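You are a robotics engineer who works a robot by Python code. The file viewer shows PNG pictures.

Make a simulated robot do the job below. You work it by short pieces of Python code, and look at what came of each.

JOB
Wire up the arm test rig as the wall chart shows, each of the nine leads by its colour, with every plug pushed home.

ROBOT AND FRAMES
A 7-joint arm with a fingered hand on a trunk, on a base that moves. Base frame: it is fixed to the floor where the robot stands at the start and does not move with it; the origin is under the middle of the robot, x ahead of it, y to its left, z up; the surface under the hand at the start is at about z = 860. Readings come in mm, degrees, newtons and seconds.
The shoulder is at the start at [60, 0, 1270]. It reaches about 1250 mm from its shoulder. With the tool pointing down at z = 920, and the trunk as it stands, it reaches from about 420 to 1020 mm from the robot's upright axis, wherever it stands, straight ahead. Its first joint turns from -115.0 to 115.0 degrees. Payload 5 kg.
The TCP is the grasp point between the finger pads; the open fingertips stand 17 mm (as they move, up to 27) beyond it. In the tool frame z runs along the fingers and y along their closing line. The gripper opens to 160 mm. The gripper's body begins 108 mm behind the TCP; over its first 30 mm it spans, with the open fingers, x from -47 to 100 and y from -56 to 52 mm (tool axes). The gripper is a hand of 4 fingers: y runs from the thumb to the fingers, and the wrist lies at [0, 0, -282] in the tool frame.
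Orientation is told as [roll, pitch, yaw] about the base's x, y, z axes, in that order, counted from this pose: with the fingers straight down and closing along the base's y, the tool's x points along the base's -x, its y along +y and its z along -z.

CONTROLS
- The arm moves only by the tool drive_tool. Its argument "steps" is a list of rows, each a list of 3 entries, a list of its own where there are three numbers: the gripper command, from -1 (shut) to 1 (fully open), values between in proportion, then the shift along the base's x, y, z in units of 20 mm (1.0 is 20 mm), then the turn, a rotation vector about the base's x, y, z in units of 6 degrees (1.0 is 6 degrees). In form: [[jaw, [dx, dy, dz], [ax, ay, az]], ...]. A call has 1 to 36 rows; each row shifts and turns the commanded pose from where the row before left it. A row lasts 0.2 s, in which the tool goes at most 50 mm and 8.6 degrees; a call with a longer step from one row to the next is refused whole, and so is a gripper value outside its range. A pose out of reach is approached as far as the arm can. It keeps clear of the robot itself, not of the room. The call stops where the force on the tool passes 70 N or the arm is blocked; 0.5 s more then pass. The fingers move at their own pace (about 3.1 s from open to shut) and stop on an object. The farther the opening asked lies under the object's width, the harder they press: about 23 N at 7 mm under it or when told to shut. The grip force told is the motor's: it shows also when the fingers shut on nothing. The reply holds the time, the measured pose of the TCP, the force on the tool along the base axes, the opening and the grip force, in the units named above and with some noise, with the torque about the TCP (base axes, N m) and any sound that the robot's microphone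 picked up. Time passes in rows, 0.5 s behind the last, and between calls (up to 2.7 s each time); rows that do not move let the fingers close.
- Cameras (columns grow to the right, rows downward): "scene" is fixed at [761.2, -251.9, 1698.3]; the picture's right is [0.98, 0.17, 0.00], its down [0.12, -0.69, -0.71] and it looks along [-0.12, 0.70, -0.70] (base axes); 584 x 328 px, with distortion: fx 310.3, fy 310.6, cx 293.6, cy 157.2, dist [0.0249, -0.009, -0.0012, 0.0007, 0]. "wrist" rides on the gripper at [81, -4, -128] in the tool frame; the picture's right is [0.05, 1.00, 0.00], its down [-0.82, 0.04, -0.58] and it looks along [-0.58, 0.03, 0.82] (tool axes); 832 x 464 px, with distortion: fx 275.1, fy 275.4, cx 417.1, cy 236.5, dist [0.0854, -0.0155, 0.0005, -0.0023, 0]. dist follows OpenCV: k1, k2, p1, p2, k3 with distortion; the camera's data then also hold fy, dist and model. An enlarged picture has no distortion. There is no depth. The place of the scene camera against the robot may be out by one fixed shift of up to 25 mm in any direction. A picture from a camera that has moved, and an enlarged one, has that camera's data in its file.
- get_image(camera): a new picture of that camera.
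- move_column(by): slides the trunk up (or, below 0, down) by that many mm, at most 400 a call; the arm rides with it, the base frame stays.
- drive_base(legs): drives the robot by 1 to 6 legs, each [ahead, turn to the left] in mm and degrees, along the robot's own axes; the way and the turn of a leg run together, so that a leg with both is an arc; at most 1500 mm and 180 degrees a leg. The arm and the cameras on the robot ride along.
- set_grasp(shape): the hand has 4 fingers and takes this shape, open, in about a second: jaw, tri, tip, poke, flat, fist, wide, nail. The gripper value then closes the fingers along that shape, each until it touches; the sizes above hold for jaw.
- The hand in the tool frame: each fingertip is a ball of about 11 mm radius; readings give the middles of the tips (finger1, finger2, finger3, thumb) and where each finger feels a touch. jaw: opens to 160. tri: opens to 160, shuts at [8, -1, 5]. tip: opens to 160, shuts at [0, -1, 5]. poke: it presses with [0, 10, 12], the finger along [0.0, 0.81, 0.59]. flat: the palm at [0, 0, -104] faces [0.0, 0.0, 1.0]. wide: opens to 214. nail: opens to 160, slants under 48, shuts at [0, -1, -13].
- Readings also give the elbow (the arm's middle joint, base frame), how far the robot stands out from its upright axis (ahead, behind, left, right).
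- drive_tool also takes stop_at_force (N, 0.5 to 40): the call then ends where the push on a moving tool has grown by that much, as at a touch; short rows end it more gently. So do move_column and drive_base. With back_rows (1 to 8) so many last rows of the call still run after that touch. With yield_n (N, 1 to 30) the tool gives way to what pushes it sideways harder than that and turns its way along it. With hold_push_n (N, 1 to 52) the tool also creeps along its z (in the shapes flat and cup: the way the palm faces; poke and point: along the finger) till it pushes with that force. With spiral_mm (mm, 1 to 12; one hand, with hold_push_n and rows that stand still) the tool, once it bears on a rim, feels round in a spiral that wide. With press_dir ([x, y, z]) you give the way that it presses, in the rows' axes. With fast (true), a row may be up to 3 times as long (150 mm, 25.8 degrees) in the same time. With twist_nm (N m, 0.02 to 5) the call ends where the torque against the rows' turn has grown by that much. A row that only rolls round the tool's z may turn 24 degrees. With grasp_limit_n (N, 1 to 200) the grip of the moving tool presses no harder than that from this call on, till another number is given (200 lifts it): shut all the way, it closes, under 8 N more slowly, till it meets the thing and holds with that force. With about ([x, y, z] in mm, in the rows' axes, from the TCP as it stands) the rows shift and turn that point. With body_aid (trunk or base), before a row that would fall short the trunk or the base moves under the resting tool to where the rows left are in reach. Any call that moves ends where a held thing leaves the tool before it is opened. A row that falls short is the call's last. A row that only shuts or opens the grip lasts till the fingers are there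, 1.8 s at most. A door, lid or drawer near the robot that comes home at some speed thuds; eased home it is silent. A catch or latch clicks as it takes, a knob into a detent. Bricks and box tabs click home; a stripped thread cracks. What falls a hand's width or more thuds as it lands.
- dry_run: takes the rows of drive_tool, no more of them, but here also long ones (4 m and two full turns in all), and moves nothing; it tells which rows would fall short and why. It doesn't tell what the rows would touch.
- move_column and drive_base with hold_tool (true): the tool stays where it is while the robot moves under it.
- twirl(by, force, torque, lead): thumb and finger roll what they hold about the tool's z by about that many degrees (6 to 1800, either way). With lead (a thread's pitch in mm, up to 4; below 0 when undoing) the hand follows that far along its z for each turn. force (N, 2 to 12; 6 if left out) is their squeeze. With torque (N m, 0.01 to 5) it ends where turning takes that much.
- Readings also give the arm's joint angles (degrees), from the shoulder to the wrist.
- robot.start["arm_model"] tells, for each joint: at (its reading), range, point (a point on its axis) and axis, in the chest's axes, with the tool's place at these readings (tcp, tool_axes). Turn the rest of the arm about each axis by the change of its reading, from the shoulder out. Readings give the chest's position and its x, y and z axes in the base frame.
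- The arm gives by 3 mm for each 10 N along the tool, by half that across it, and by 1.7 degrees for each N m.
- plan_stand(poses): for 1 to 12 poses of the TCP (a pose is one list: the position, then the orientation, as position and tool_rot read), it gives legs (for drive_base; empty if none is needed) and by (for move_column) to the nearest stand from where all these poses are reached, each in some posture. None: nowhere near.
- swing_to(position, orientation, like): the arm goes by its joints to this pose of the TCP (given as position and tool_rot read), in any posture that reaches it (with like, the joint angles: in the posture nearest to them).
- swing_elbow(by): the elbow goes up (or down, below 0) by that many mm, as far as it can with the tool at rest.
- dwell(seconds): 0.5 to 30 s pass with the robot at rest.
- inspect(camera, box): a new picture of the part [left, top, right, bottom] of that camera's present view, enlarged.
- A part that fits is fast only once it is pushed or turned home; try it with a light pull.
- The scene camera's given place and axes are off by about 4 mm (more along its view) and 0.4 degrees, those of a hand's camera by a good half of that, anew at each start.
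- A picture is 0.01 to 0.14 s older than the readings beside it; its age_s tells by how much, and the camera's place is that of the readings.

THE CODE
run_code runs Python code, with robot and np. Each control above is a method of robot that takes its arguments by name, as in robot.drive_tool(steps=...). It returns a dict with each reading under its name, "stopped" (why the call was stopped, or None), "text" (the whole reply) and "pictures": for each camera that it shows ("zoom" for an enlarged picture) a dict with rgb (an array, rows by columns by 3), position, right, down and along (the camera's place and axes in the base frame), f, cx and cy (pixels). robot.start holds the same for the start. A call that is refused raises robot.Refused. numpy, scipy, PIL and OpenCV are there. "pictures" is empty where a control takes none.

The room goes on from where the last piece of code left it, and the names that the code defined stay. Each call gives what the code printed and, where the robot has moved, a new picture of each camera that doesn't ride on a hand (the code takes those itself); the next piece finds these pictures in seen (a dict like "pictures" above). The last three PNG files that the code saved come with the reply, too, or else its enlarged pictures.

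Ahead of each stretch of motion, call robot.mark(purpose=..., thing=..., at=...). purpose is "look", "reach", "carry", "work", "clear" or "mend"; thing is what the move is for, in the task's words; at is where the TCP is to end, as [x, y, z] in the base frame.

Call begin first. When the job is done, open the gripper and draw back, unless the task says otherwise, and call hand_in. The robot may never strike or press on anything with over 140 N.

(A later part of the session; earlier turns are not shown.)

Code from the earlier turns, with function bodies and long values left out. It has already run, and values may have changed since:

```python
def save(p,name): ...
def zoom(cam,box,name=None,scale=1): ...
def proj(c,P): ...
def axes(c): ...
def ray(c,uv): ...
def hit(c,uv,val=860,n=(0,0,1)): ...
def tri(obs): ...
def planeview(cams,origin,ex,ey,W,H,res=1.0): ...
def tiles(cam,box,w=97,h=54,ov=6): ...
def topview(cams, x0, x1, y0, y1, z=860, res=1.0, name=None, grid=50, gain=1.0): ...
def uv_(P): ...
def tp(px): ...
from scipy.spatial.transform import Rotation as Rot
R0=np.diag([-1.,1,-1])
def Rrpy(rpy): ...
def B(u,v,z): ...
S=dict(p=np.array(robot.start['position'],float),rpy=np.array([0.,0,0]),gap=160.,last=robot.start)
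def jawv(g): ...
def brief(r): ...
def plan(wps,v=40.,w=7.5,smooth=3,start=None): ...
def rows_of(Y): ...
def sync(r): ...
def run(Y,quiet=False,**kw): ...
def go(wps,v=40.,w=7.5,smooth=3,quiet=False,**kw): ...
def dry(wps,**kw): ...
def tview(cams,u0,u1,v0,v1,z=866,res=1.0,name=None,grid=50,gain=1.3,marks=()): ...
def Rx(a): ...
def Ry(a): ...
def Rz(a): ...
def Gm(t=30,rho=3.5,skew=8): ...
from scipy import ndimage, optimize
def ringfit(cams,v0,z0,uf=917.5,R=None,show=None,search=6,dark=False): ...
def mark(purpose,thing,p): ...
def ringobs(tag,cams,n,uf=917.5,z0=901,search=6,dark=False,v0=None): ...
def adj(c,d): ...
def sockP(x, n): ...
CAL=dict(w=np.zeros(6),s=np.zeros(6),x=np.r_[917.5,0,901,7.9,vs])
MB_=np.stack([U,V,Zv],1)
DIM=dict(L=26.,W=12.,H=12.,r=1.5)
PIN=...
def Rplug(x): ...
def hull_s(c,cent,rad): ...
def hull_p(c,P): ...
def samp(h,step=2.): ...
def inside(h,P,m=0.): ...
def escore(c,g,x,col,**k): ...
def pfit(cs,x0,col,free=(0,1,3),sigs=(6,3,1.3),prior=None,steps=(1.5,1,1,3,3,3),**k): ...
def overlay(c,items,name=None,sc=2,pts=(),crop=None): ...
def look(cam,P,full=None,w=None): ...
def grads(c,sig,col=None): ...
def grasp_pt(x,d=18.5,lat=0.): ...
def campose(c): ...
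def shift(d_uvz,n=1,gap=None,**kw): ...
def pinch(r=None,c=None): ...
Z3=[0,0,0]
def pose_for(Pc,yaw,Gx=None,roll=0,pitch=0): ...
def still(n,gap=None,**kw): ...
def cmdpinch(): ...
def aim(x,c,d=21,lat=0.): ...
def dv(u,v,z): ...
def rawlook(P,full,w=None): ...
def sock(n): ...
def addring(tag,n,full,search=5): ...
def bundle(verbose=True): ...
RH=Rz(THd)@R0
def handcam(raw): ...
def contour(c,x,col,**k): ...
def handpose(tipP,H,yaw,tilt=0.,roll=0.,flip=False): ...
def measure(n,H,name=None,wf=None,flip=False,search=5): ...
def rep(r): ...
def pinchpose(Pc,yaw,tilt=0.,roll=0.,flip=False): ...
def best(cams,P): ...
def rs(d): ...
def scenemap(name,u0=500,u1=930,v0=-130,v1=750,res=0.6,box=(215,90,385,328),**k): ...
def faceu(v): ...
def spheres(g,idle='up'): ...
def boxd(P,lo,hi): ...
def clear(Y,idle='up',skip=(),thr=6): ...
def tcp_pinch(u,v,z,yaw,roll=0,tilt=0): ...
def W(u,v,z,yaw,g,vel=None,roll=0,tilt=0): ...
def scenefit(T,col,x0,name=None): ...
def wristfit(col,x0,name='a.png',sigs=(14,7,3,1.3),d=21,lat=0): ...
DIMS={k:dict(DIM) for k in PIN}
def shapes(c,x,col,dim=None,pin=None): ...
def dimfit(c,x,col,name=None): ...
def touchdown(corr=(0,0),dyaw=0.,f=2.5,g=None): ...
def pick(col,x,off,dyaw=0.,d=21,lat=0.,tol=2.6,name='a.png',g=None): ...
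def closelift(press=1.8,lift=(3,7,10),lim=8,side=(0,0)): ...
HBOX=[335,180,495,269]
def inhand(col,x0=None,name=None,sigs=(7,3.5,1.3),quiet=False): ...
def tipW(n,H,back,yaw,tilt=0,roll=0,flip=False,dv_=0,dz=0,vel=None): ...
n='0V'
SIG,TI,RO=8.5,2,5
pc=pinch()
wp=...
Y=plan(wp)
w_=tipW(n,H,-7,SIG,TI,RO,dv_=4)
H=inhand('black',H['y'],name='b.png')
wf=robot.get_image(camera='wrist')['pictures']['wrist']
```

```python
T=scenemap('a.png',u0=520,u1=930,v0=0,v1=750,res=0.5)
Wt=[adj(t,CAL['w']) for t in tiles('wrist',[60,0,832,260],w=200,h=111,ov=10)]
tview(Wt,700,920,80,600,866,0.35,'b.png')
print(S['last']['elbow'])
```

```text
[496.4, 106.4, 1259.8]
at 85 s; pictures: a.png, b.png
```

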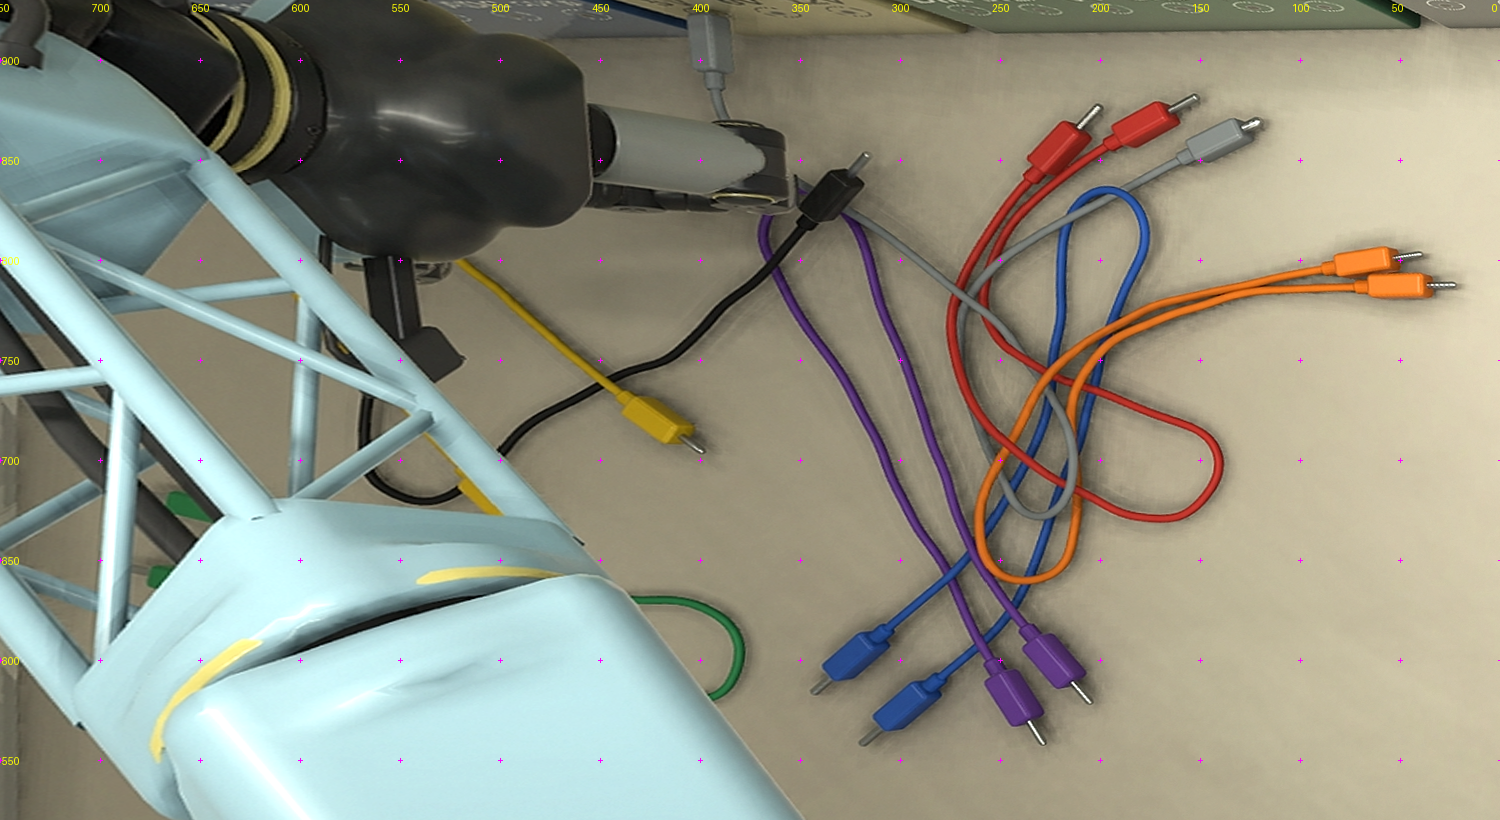

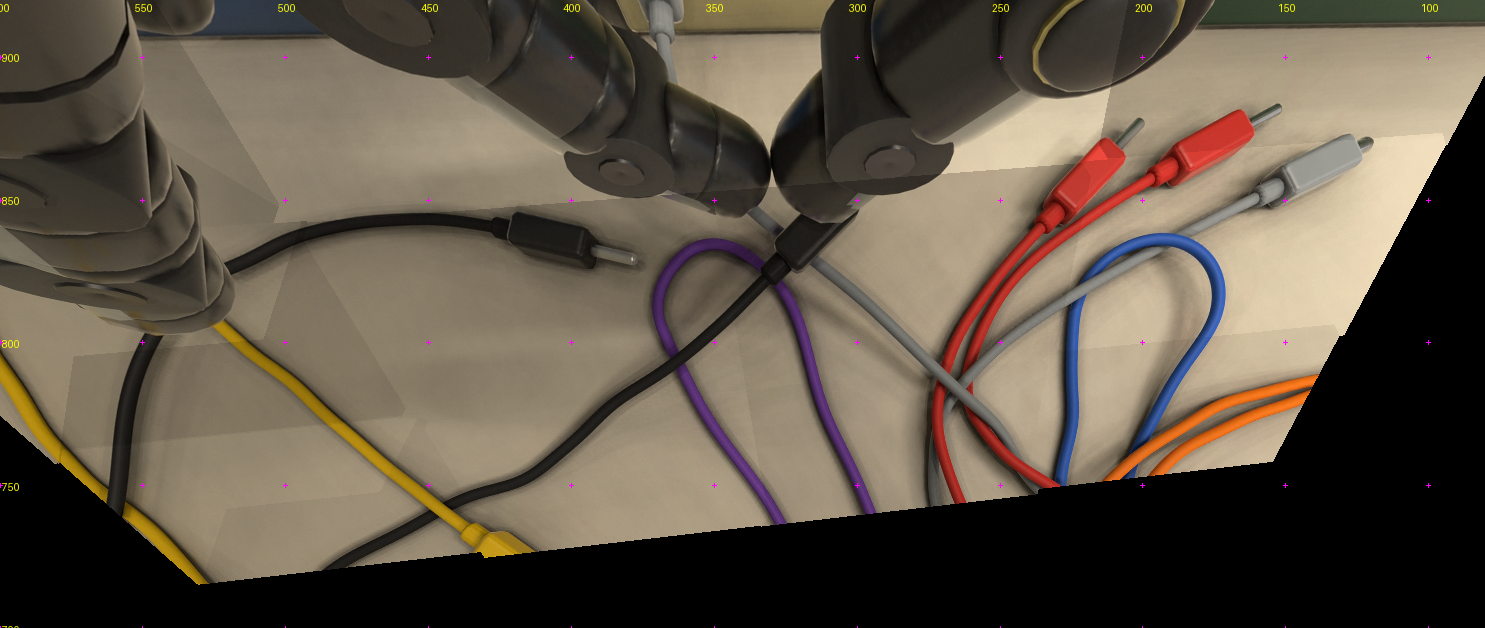

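```python
cw=look('wrist',(830,322,875)); cs=look('scene',(835,322,875))
hz=[]
for z0 in (870,876,882):
    o=uv_(cs['position']); P=np.array([841,322,866.]); P=o+(P-o)*(z0-o[2])/(866-o[2])
    x,s=pfit([cs,cw],np.r_[P,-42,10,0],'black',free=(0,1,2,3,4,5),sigs=(12,6,3,1.5),steps=(1,1,1.5,3,5,8)); print(x.round(1),round(s,3)); hz.append((s,x))
x=max(hz,key=lambda t:t[0])[1]
overlay(cw,[(x,'black')],'a.png',1.4); overlay(cs,[(x,'black')],'b.png',5,crop=(x[:3],1100,700))
```

```text
[839.4 313.7 879.3 -48.5   9.1 -33.6] 0.772
[839.1 313.2 880.  -48.5   9.1   8.2] 0.775
[838.6 304.9 888.2 -45.6   5.4  22.6] 0.898
at 85 s; pictures: a.png, b.png
```

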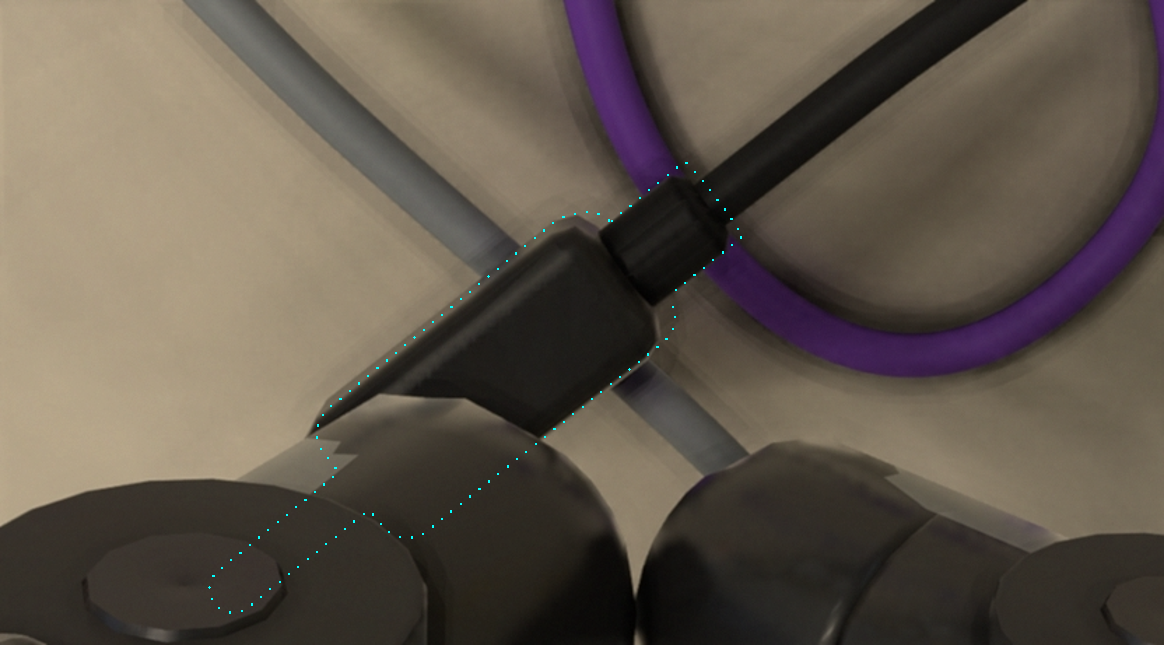

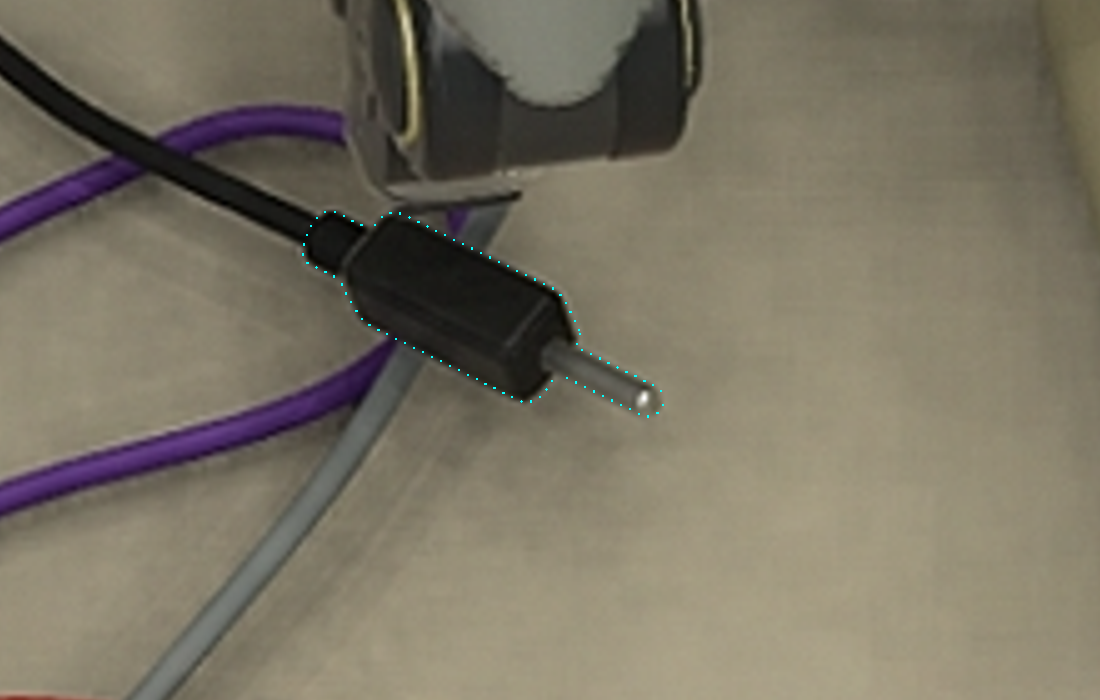

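```python
q,Z=proj(cw,B(0,0,0))
cw['mask']=[(np.array([400,560])/1.4,175/1.4),(np.array([200,600])/1.4,150/1.4)]
for z0 in (884,888):
    x,s=pfit([cs,cw],np.r_[839,305+(888-z0),z0,-46,5,0],'black',free=(0,1,2,3,4,5),sigs=(5,2.5,1.3),steps=(1,1,1.5,3,5,8),prior=(9,9,9,20,20,6)); print(x.round(1),round(s,3))
overlay(cw,[(x,'black')],'a.png',1.4)
xb=x
Pp=xb[:3]+Rplug(xb)@np.array([-17,0,1.5]); print(Pp)
pc=pinch(); sync(S['last'])
wp=[W(Pp[0]-8,Pp[1]+4,Pp[2]+24,-28,22,10,tilt=28)]
Y=plan(wp,smooth=2); clear(Y,'up',thr=10); w_=W(*Pp,-28,8,tilt=28); clear([np.r_[w_[0],w_[1],8]],'both',thr=12); dry(wp)
```

```text
[838.9 304.5 888.2 -45.3   4.3  19.1] 0.96
[837.8 303.4 889.9 -47.9   7.3  18.8] 1.049
[826.03864526 315.75459204 889.13930801]
clear: {} of 8
clear: {'supply': (7.7, 'idle', 0), 'controller': (3.0, 'idle', 0), 'bench': (2.4, 'idle', 0), 'plug 5V': (7.9, 'idle', 0)} of 1
dry: every row is in reach
fingertips at the last pose, as now bent (base frame): [[698.0, 651.0, 916.0], [708.0, 532.0, 911.0], [750.0, 639.0, 943.0], [702.0, 511.0, 913.0]]
at 85 s; pictures: scene, a.png
```

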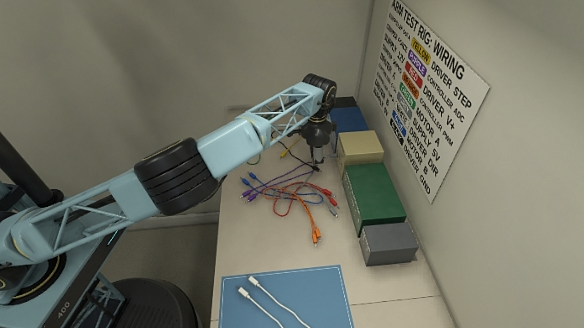

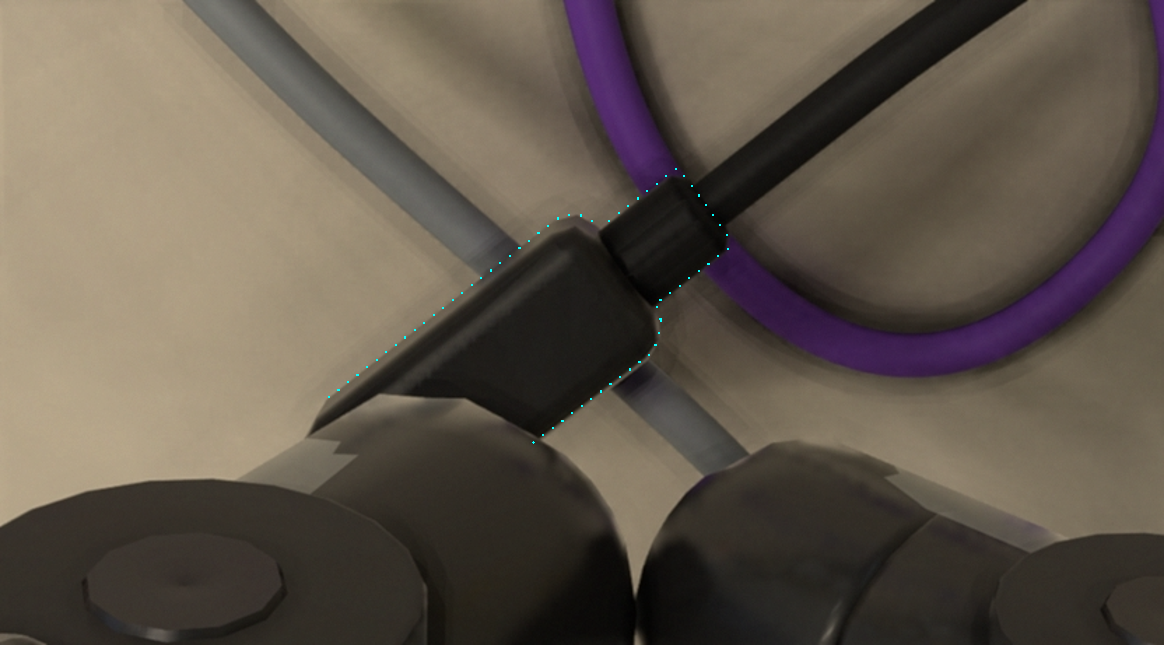

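```python
mark('mend','black lead, first plug',W(*Pp,-30,8,tilt=28,roll=12)[0])
wp=[W(Pp[0]-6,Pp[1]+1,Pp[2]+27,-30,23,10,tilt=28,roll=12)]
r=go(wp,smooth=2,grasp_limit_n=8)
cw=look('wrist',xb[:3]+Rplug(xb)@np.array([-12,0,0]),w=170); cs=look('scene',(835,322,875))
x,s=pfit([cs,cw],xb,'black',free=(0,1,2,3,4,5),sigs=(8,4,2,1.3),steps=(1,1,1.5,3,5,8)); print(x.round(1),round(s,3),pinch(c=cw).round(1))
overlay(cw,[(x,'black')],'a.png',1.4); overlay(cs,[(x,'black')],'b.png',4,crop=(x[:3],1100,700))
```

```text
stopped: None | uvz [817.3 316.1 918.8] | time=86.9 position=[704.9, 520.6, 918.8] tool_rot=[13.9, -26.8, -21.1] contact_force=[0.1, -0.2, -0.2] wrist_torque=[0.0, -0.04, 0.03] finger_gap=21.8 grip_force=0.1 fingertips=[[29.7, 124.9, -15.0], [0.0, 22.2, 5.2], [-30.5, 123.0, -13.0], [0.5, -24.1, 3.9]] joint angles=[-13.2, 45.4, 47.7, 93.1, -73.4, 51.2, 21.4]
   > joints allow a turn about the tool's z of: [150.0, -190.0]
   err [-0.  -1.  -1.6] rows 8
[838.7 305.5 888.  -47.7   6.2  18.3] 0.983 [820.8 316.3 915.1]
at 87 s; pictures: scene, a.png, b.png
```

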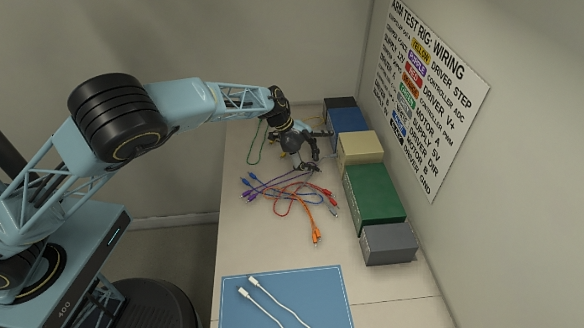

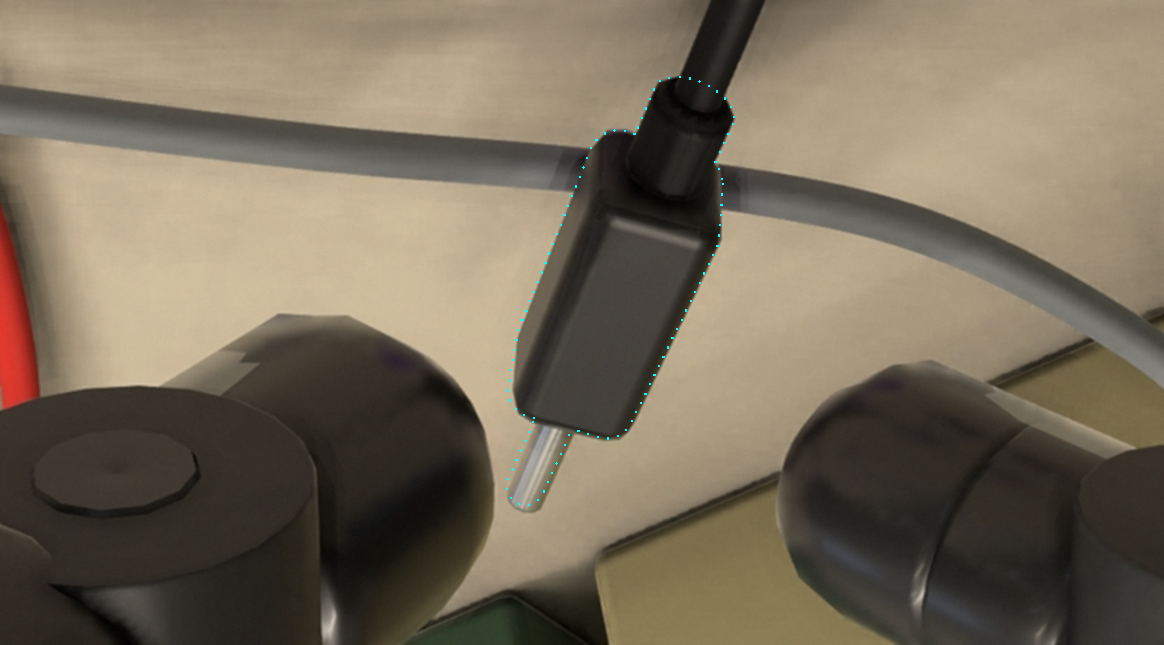

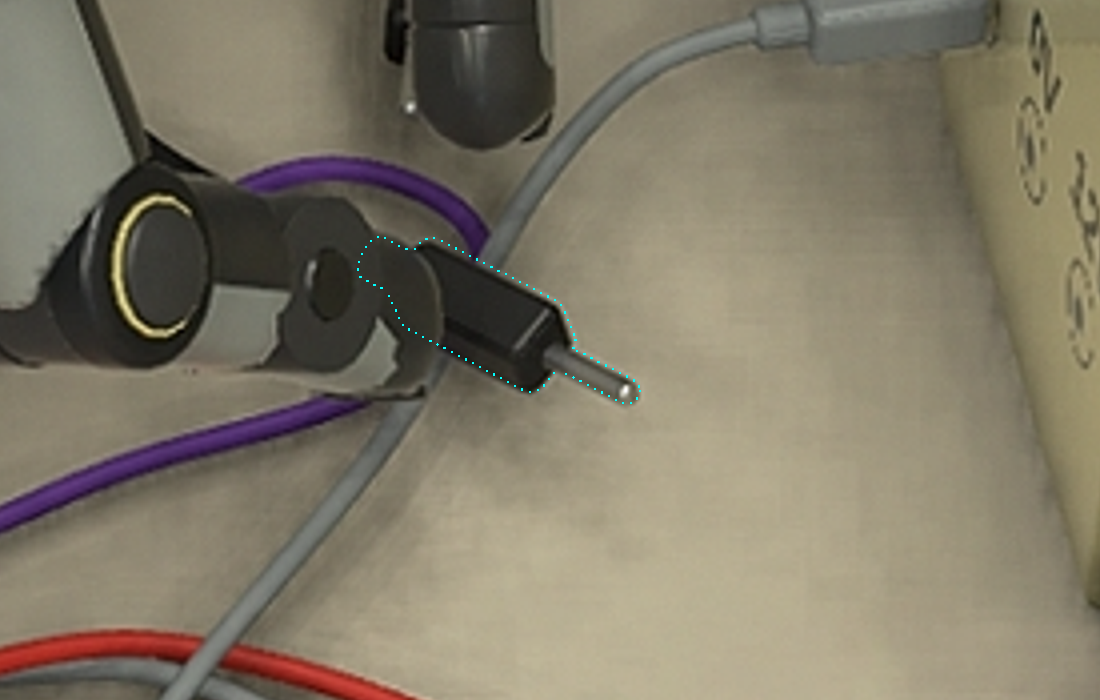

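```python
xb=x
Pp=xb[:3]+Rplug(xb)@np.array([-15.5,0,1.0]); d=Pp-pinch(c=cw); print(Pp,d)
r=go([(S['p']+B(*d),S['rpy'],22)],v=5,smooth=1,stop_at_force=3)
cw=look('wrist',Pp,w=170)
x,s=pfit([cw],xb,'black',free=(0,1,2,3,4),sigs=(8,4,2,1.3),steps=(1,1,1.5,3,5,8),prior=(9,9,2,20,5,20)); print(x.round(1),round(s,3),pinch(c=cw).round(1))
print('pinch in plug frame',(Rplug(x).T@(pinch(c=cw)-x[:3])).round(1))
overlay(cw,[(x,'black')],'a.png',1.4)
cs=look('scene',(835,322,875)); overlay(cs,[(x,'black')],'b.png',4,crop=(x[:3],1100,700))
```

```text
[828.04489849 316.78284243 887.23497999] [  7.21685152   0.50387304 -27.82230603]
stopped: None | uvz [824.2 318.5 892.5] | time=88.6 position=[710.9, 524.7, 892.5] tool_rot=[13.9, -26.8, -20.9] contact_force=[0.8, -0.1, 1.3] wrist_torque=[0.01, -0.05, 0.0] finger_gap=22.2 grip_force=0.1 fingertips=[[29.7, 124.9, -15.0], [0.0, 22.2, 5.2], [-30.5, 123.0, -13.0], [0.5, -24.1, 3.9]] joint angles=[-14.4, 47.2, 45.8, 92.8, -75.2, 49.7, 22.8]
   > joints allow a turn about the tool's z of: [150.0, -190.0]
   err [-0.9  0.7 -0. ] rows 6
[838.1 305.5 890.5 -38.5  13.7  18.3] 0.186 [826.7 316.4 888.2]
pinch in plug frame [-15.8   1.8   1. ]
at 89 s; pictures: scene, a.png, b.png
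```

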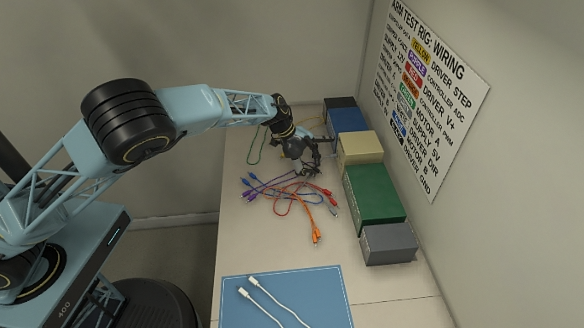

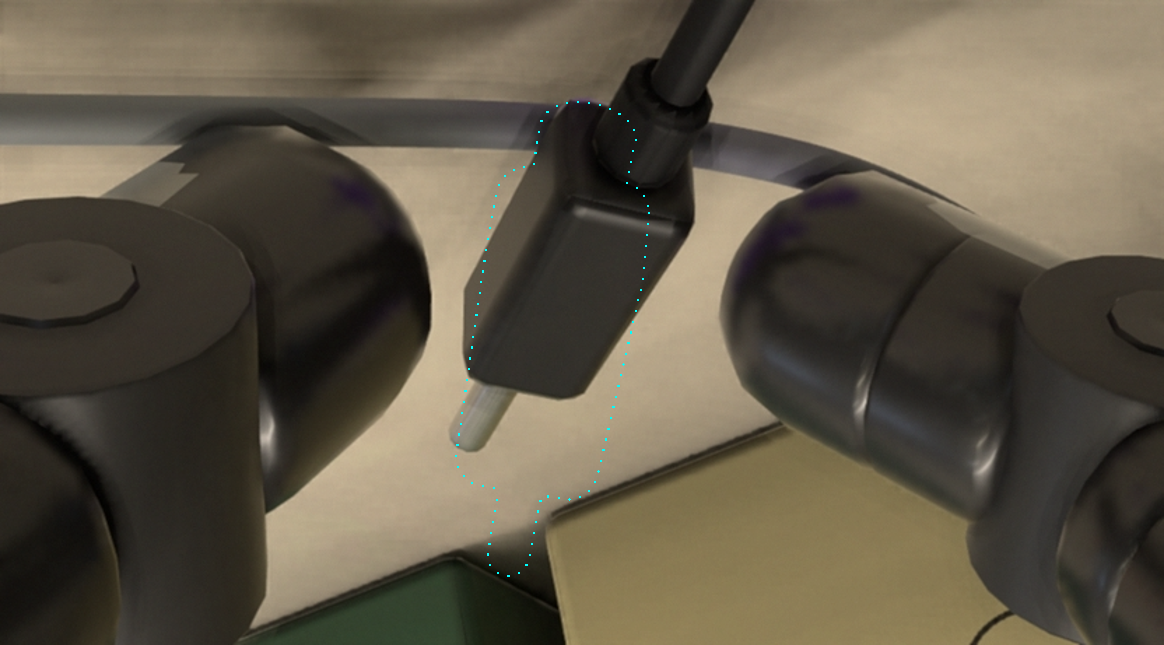

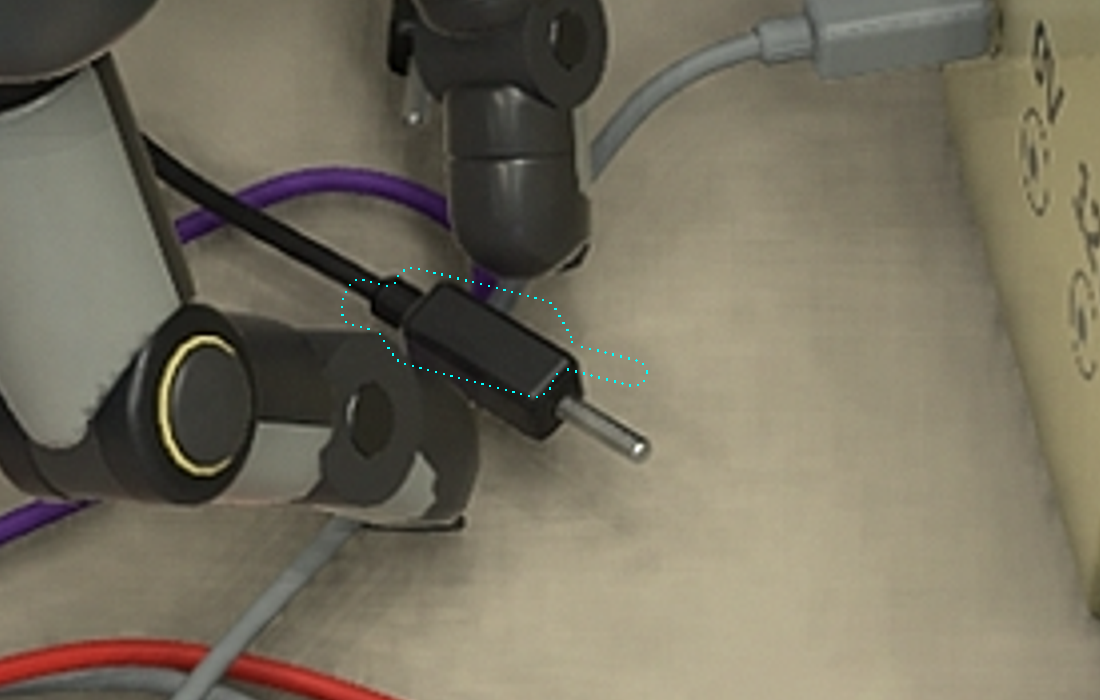

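```python
x,s=pfit([cs,cw],np.r_[838.5,304.5,879,-50,0,15],'black',free=(0,1,2,3,4,5),sigs=(14,8,4,2,1.3),steps=(1,1,1.5,3,5,8)); print(x.round(1),round(s,3),pinch(c=cw).round(1))
print('pinch in plug frame',(Rplug(x).T@(pinch(c=cw)-x[:3])).round(1))
overlay(cw,[(x,'black')],'a.png',1.4); overlay(cs,[(x,'black')],'b.png',4,crop=(x[:3],1100,700))
```

```text
[840.5 305.7 878.8 -47.7   1.1  14.9] 1.146 [826.7 316.4 888.2]
pinch in plug frame [-17.   -0.5  10.2]
at 89 s; pictures: a.png, b.png
```

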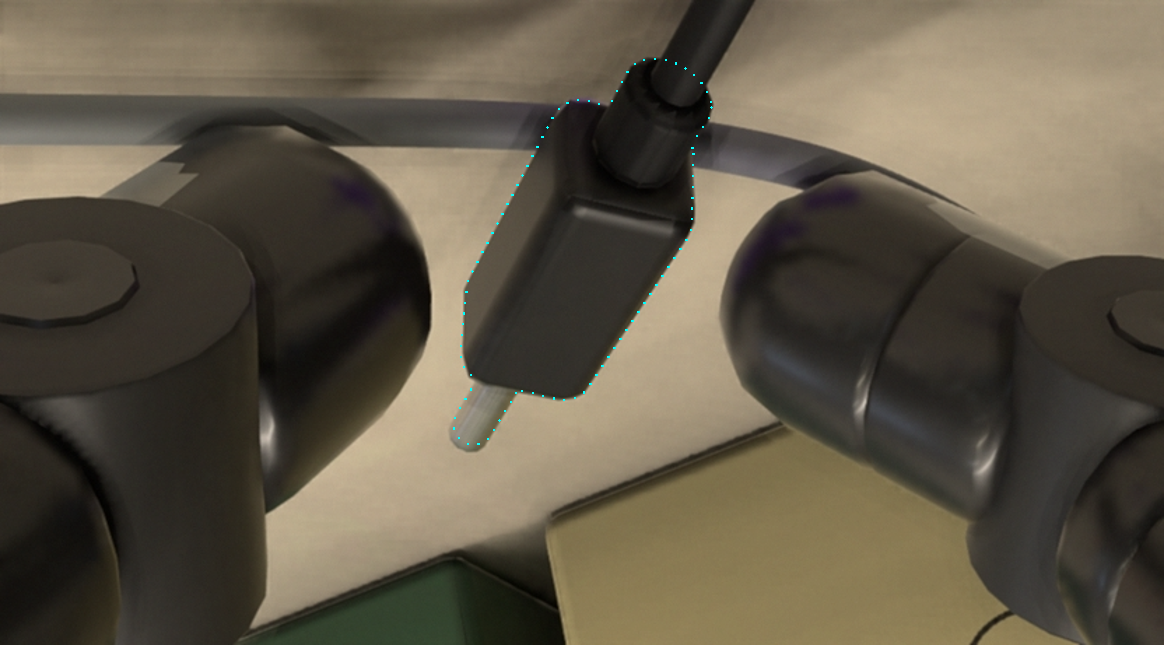

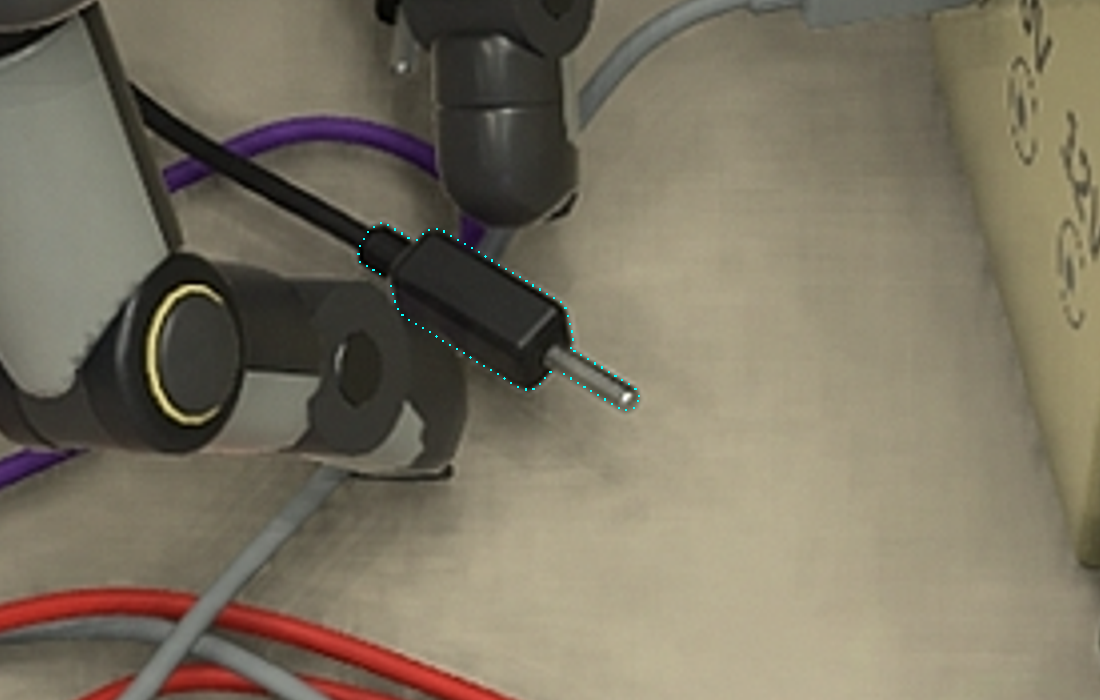

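```python
fw=np.array([np.cos(np.radians(-40)),np.sin(np.radians(-40)),0])
p=S['p'].copy()
r=go([(p+B(0,0,11),S['rpy'],22),(p+B(*(fw*8+[0,0,10])),S['rpy'],22),(p+B(*(fw*8+[0,0,-1])),S['rpy'],22)],v=5,smooth=1)
cw=look('wrist',Pp,w=170); cs=look('scene',(835,322,875))
rs_=[pfit([cs,cw],np.r_[839,305,z0,-48,3,16],'black',free=(0,1,2,3,4,5),sigs=(14,8,4,2,1.3),steps=(1,1,1.5,3,5,8)) for z0 in (880,887)]
x,s=max(rs_,key=lambda t:t[1]); print(x.round(1),round(s,3),pinch(c=cw).round(1))
print('pinch in plug frame',(Rplug(x).T@(pinch(c=cw)-x[:3])).round(1))
overlay(cw,[(x,'black')],'a.png',1.4); overlay(cs,[(x,'black')],'b.png',4,crop=(x[:3],1100,700))
```

```text
stopped: None | uvz [829.3 312.2 893. ] | time=90.5 position=[717.5, 520.0, 893.0] tool_rot=[14.9, -27.4, -21.6] contact_force=[-2.4, -0.1, 3.8] wrist_torque=[0.56, -0.37, 0.13] finger_gap=21.5 grip_force=0.0 fingertips=[[29.7, 124.9, -15.0], [-0.3, 21.3, 6.1], [-29.8, 125.6, -16.0], [0.5, -24.1, 3.9]] joint angles=[-13.7, 47.2, 46.0, 93.1, -76.7, 49.0, 23.9]
   > touch: [-, -, [-35.9, 137.3, -14.8], -]
   > joints allow a turn about the tool's z of: [150.0, -190.0]
   err [-1.5 -0.7  1.5] rows 7
[838.6 306.6 883.  -46.6   4.3  18.1] 1.006 [832.4 311.9 888.2]
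pinch in plug frame [-7.7  0.9  5.8]
at 91 s; pictures: scene, a.png, b.png
```

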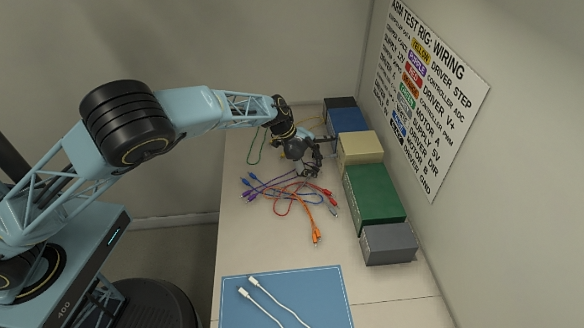

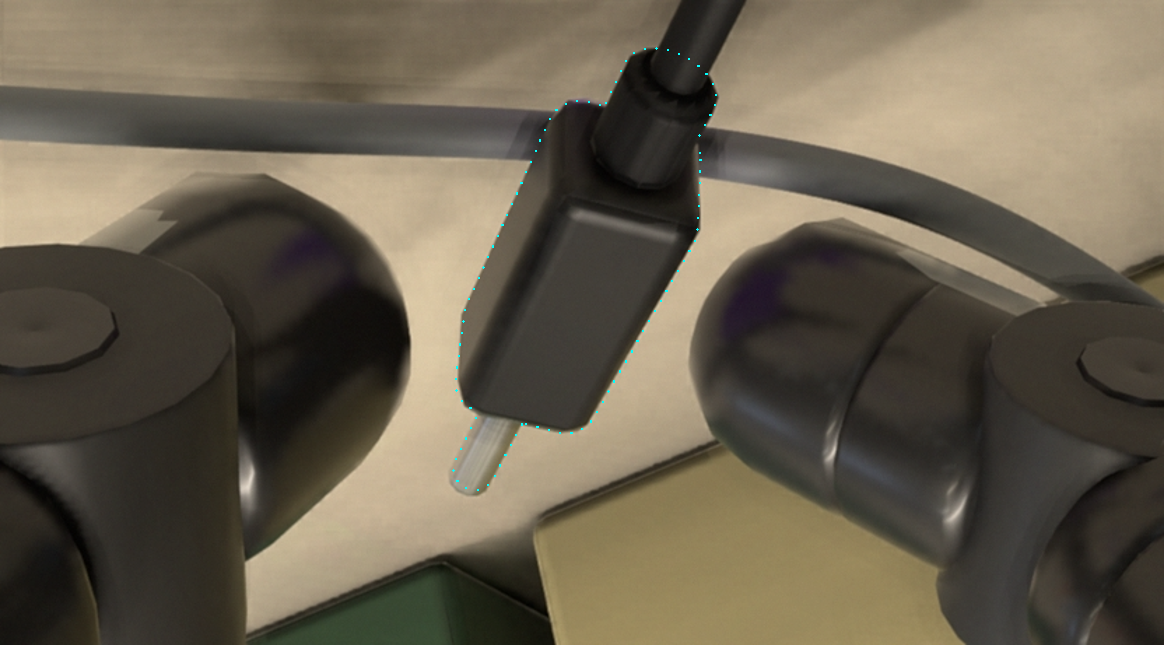

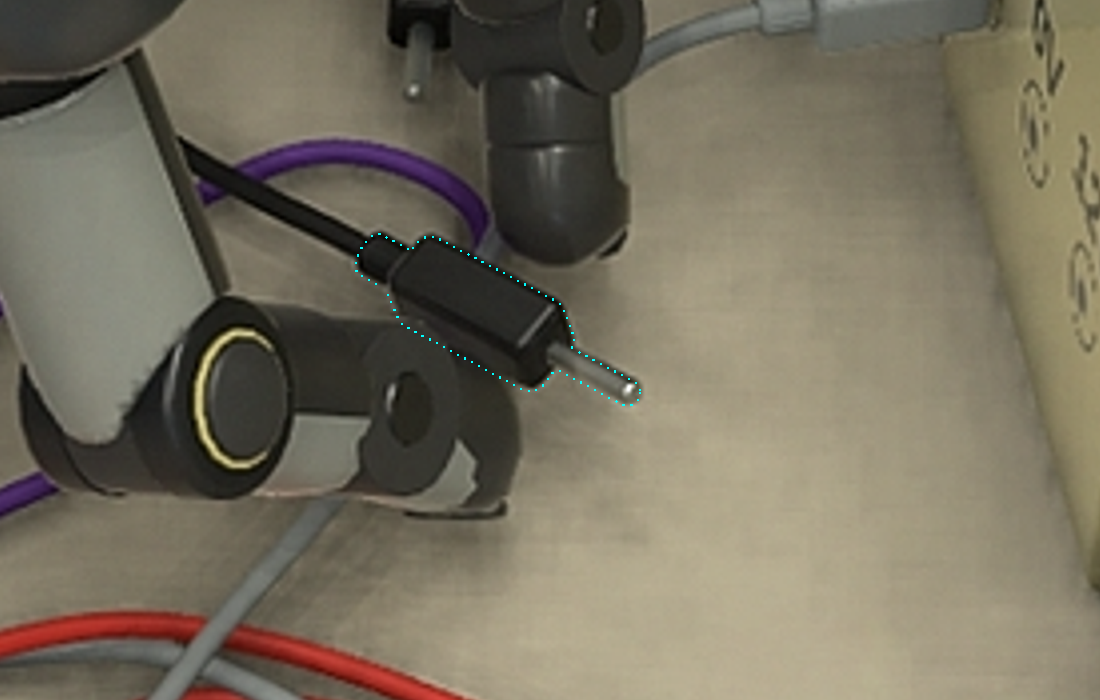

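```python
r=robot.drive_tool(steps=[[jawv(19),dv(-4.6,3.2,0),Z3],[jawv(19),dv(0,0,-2.5),Z3],[jawv(19),Z3,Z3],[-1,Z3,Z3],[-1,Z3,Z3],[-1,dv(-3,0,6),Z3],[-1,dv(-4,0,8),Z3]],grasp_limit_n=12); rep(r); S['gap']=0
cw=look('wrist',pinch(),w=170); cs=look('scene',(835,322,895))
x0=np.r_[pinch()+Rz(-38)@np.array([12,0,-4]),-38,3,14]
x,s=pfit([cs,cw],x0,'black',free=(0,1,2,3,4,5),sigs=(14,8,4,2,1.3),steps=(1,1,1.5,3,5,8)); print(x.round(1),round(s,3),pinch(c=cw).round(1))
print('pinch in plug frame',(Rplug(x).T@(pinch(c=cw)-x[:3])).round(1))
overlay(cw,[(x,'black')],'a.png',1.4); overlay(cs,[(x,'black')],'b.png',4,crop=(x[:3],1100,700))
```

```text
stopped: None | uvz [819.8 317.2 903.9] | time=92.8 position=[707.0, 522.3, 903.9] tool_rot=[13.7, -27.1, -21.2] contact_force=[1.2, 0.6, -0.1] wrist_torque=[0.03, 0.01, -0.01] finger_gap=13.7 grip_force=12.4 fingertips=[[30.4, 95.1, 3.9], [0.2, 12.2, 4.9], [-30.1, 96.3, 3.9], [-0.1, -16.6, 2.7]] joint angles=[-14.1, 46.2, 46.4, 93.2, -74.7, 50.7, 22.9]
   > touch: [-, [1.3, 4.4, 3.8], -, [-1.5, -6.8, 4.4]]
   > joints allow a turn about the tool's z of: [150.0, -190.0]
   force uvz [ 1.3  0.3 -0.1] now [ 1.3  0.3 -0.1]
[828.2 309.3 899.9 -39.3   2.9  24.6] 0.687 [822.3 316.7 900.9]
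pinch in plug frame [-9.2  2.4  0.5]
at 93 s; pictures: scene, a.png, b.png
```

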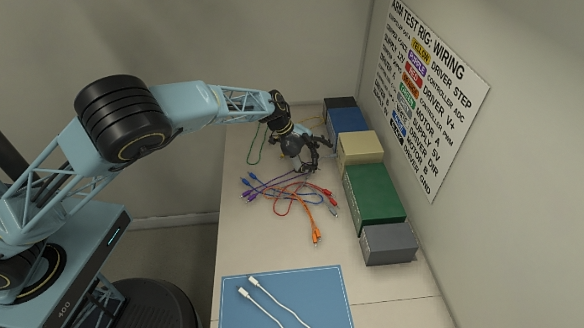

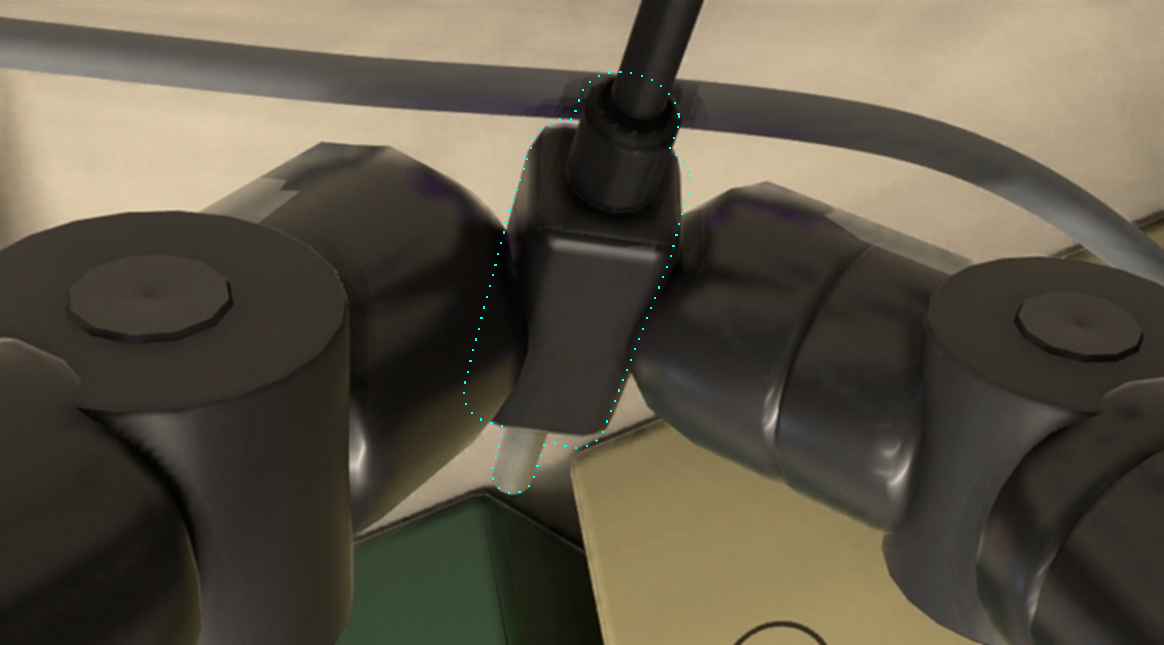

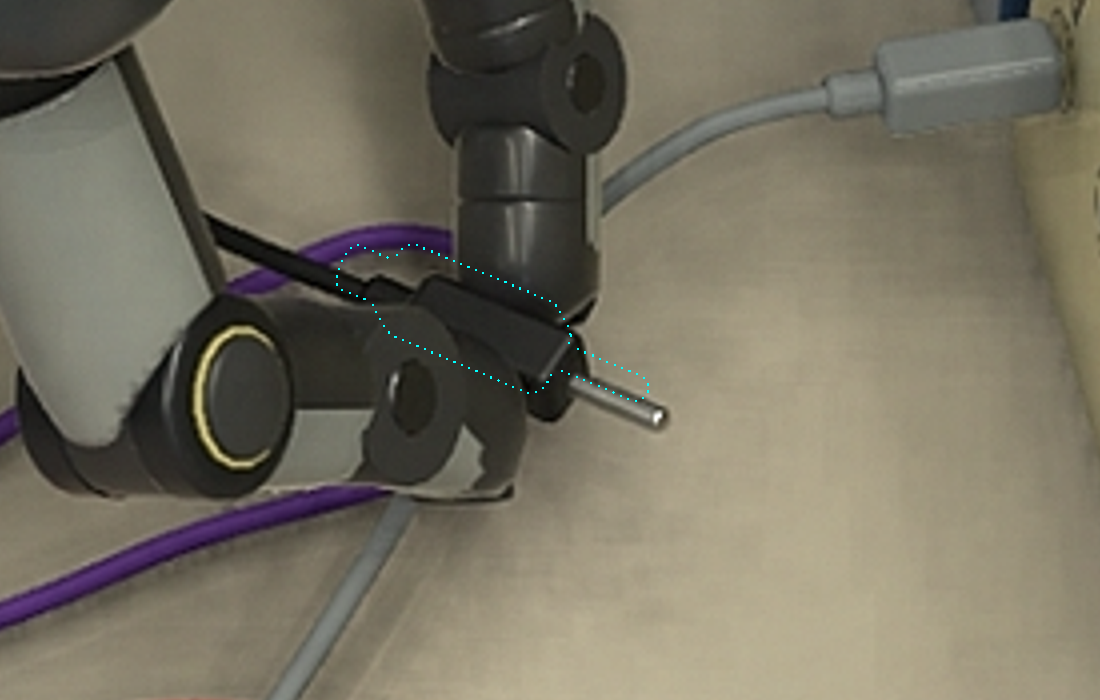

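```python
q0=proj(cs,B(*x[:3]))[0]*4-[550,350]
P,res=tri([(cs,(np.array([656,416])+q0)/4),(cw,np.array([513,474])/1.4)]); Pt=uv_(P); print(Pt,res)
x0=np.r_[Pt-Rplug([0,0,0,-40,2,0])@np.array([14,0,0]),-40,2,14]
ft=S['last']['fingertips']; pt,Rt=campose(cw['raw'])
cw['mask']=[]
for Pq,rr in ((ft[1],10),(ft[3],12)):
    q,Z=proj(cw,pt+Rt@np.array(Pq)); cw['mask'].append((q,rr*cw['f']/Z))
x,s=pfit([cs,cw],x0,'black',free=(0,1,2,3,4,5),sigs=(4,2,1.3),steps=(1,1,1.5,3,5,8),prior=(9,9,9,30,30,4)); print(x.round(1),round(s,3))
print('pinch in plug frame',(Rplug(x).T@(pinch(c=cw)-x[:3])).round(1))
overlay(cw,[(x,'black')],'a.png',1.4); overlay(cs,[(x,'black')],'b.png',4,crop=(x[:3],1100,700))
Rb=MB_.T@Rt@R0.T
Rh=Rb.T@Rplug(x); e=Rot.from_matrix(Rh).as_euler('ZYX',degrees=True); xh=np.r_[Rb.T@(x[:3]-uv_(pt)),e[0],-e[1],e[2]]; print('in hand',xh.round(1))
H=dict(x=xh,col='black',tip=xh[:3]+Rplug(xh)@np.array([16,0,0]))
```

```text
[842.74005725 297.81835227 897.83827466] [1.12, 1.12]
[831.7 307.4 897.1 -41.    2.8  15.5] 0.779
pinch in plug frame [-13.   2.   4.]
in hand [  9.9  -4.  -13.5 -10.9 -22.5  -1.4]
at 93 s; pictures: a.png, b.png
```

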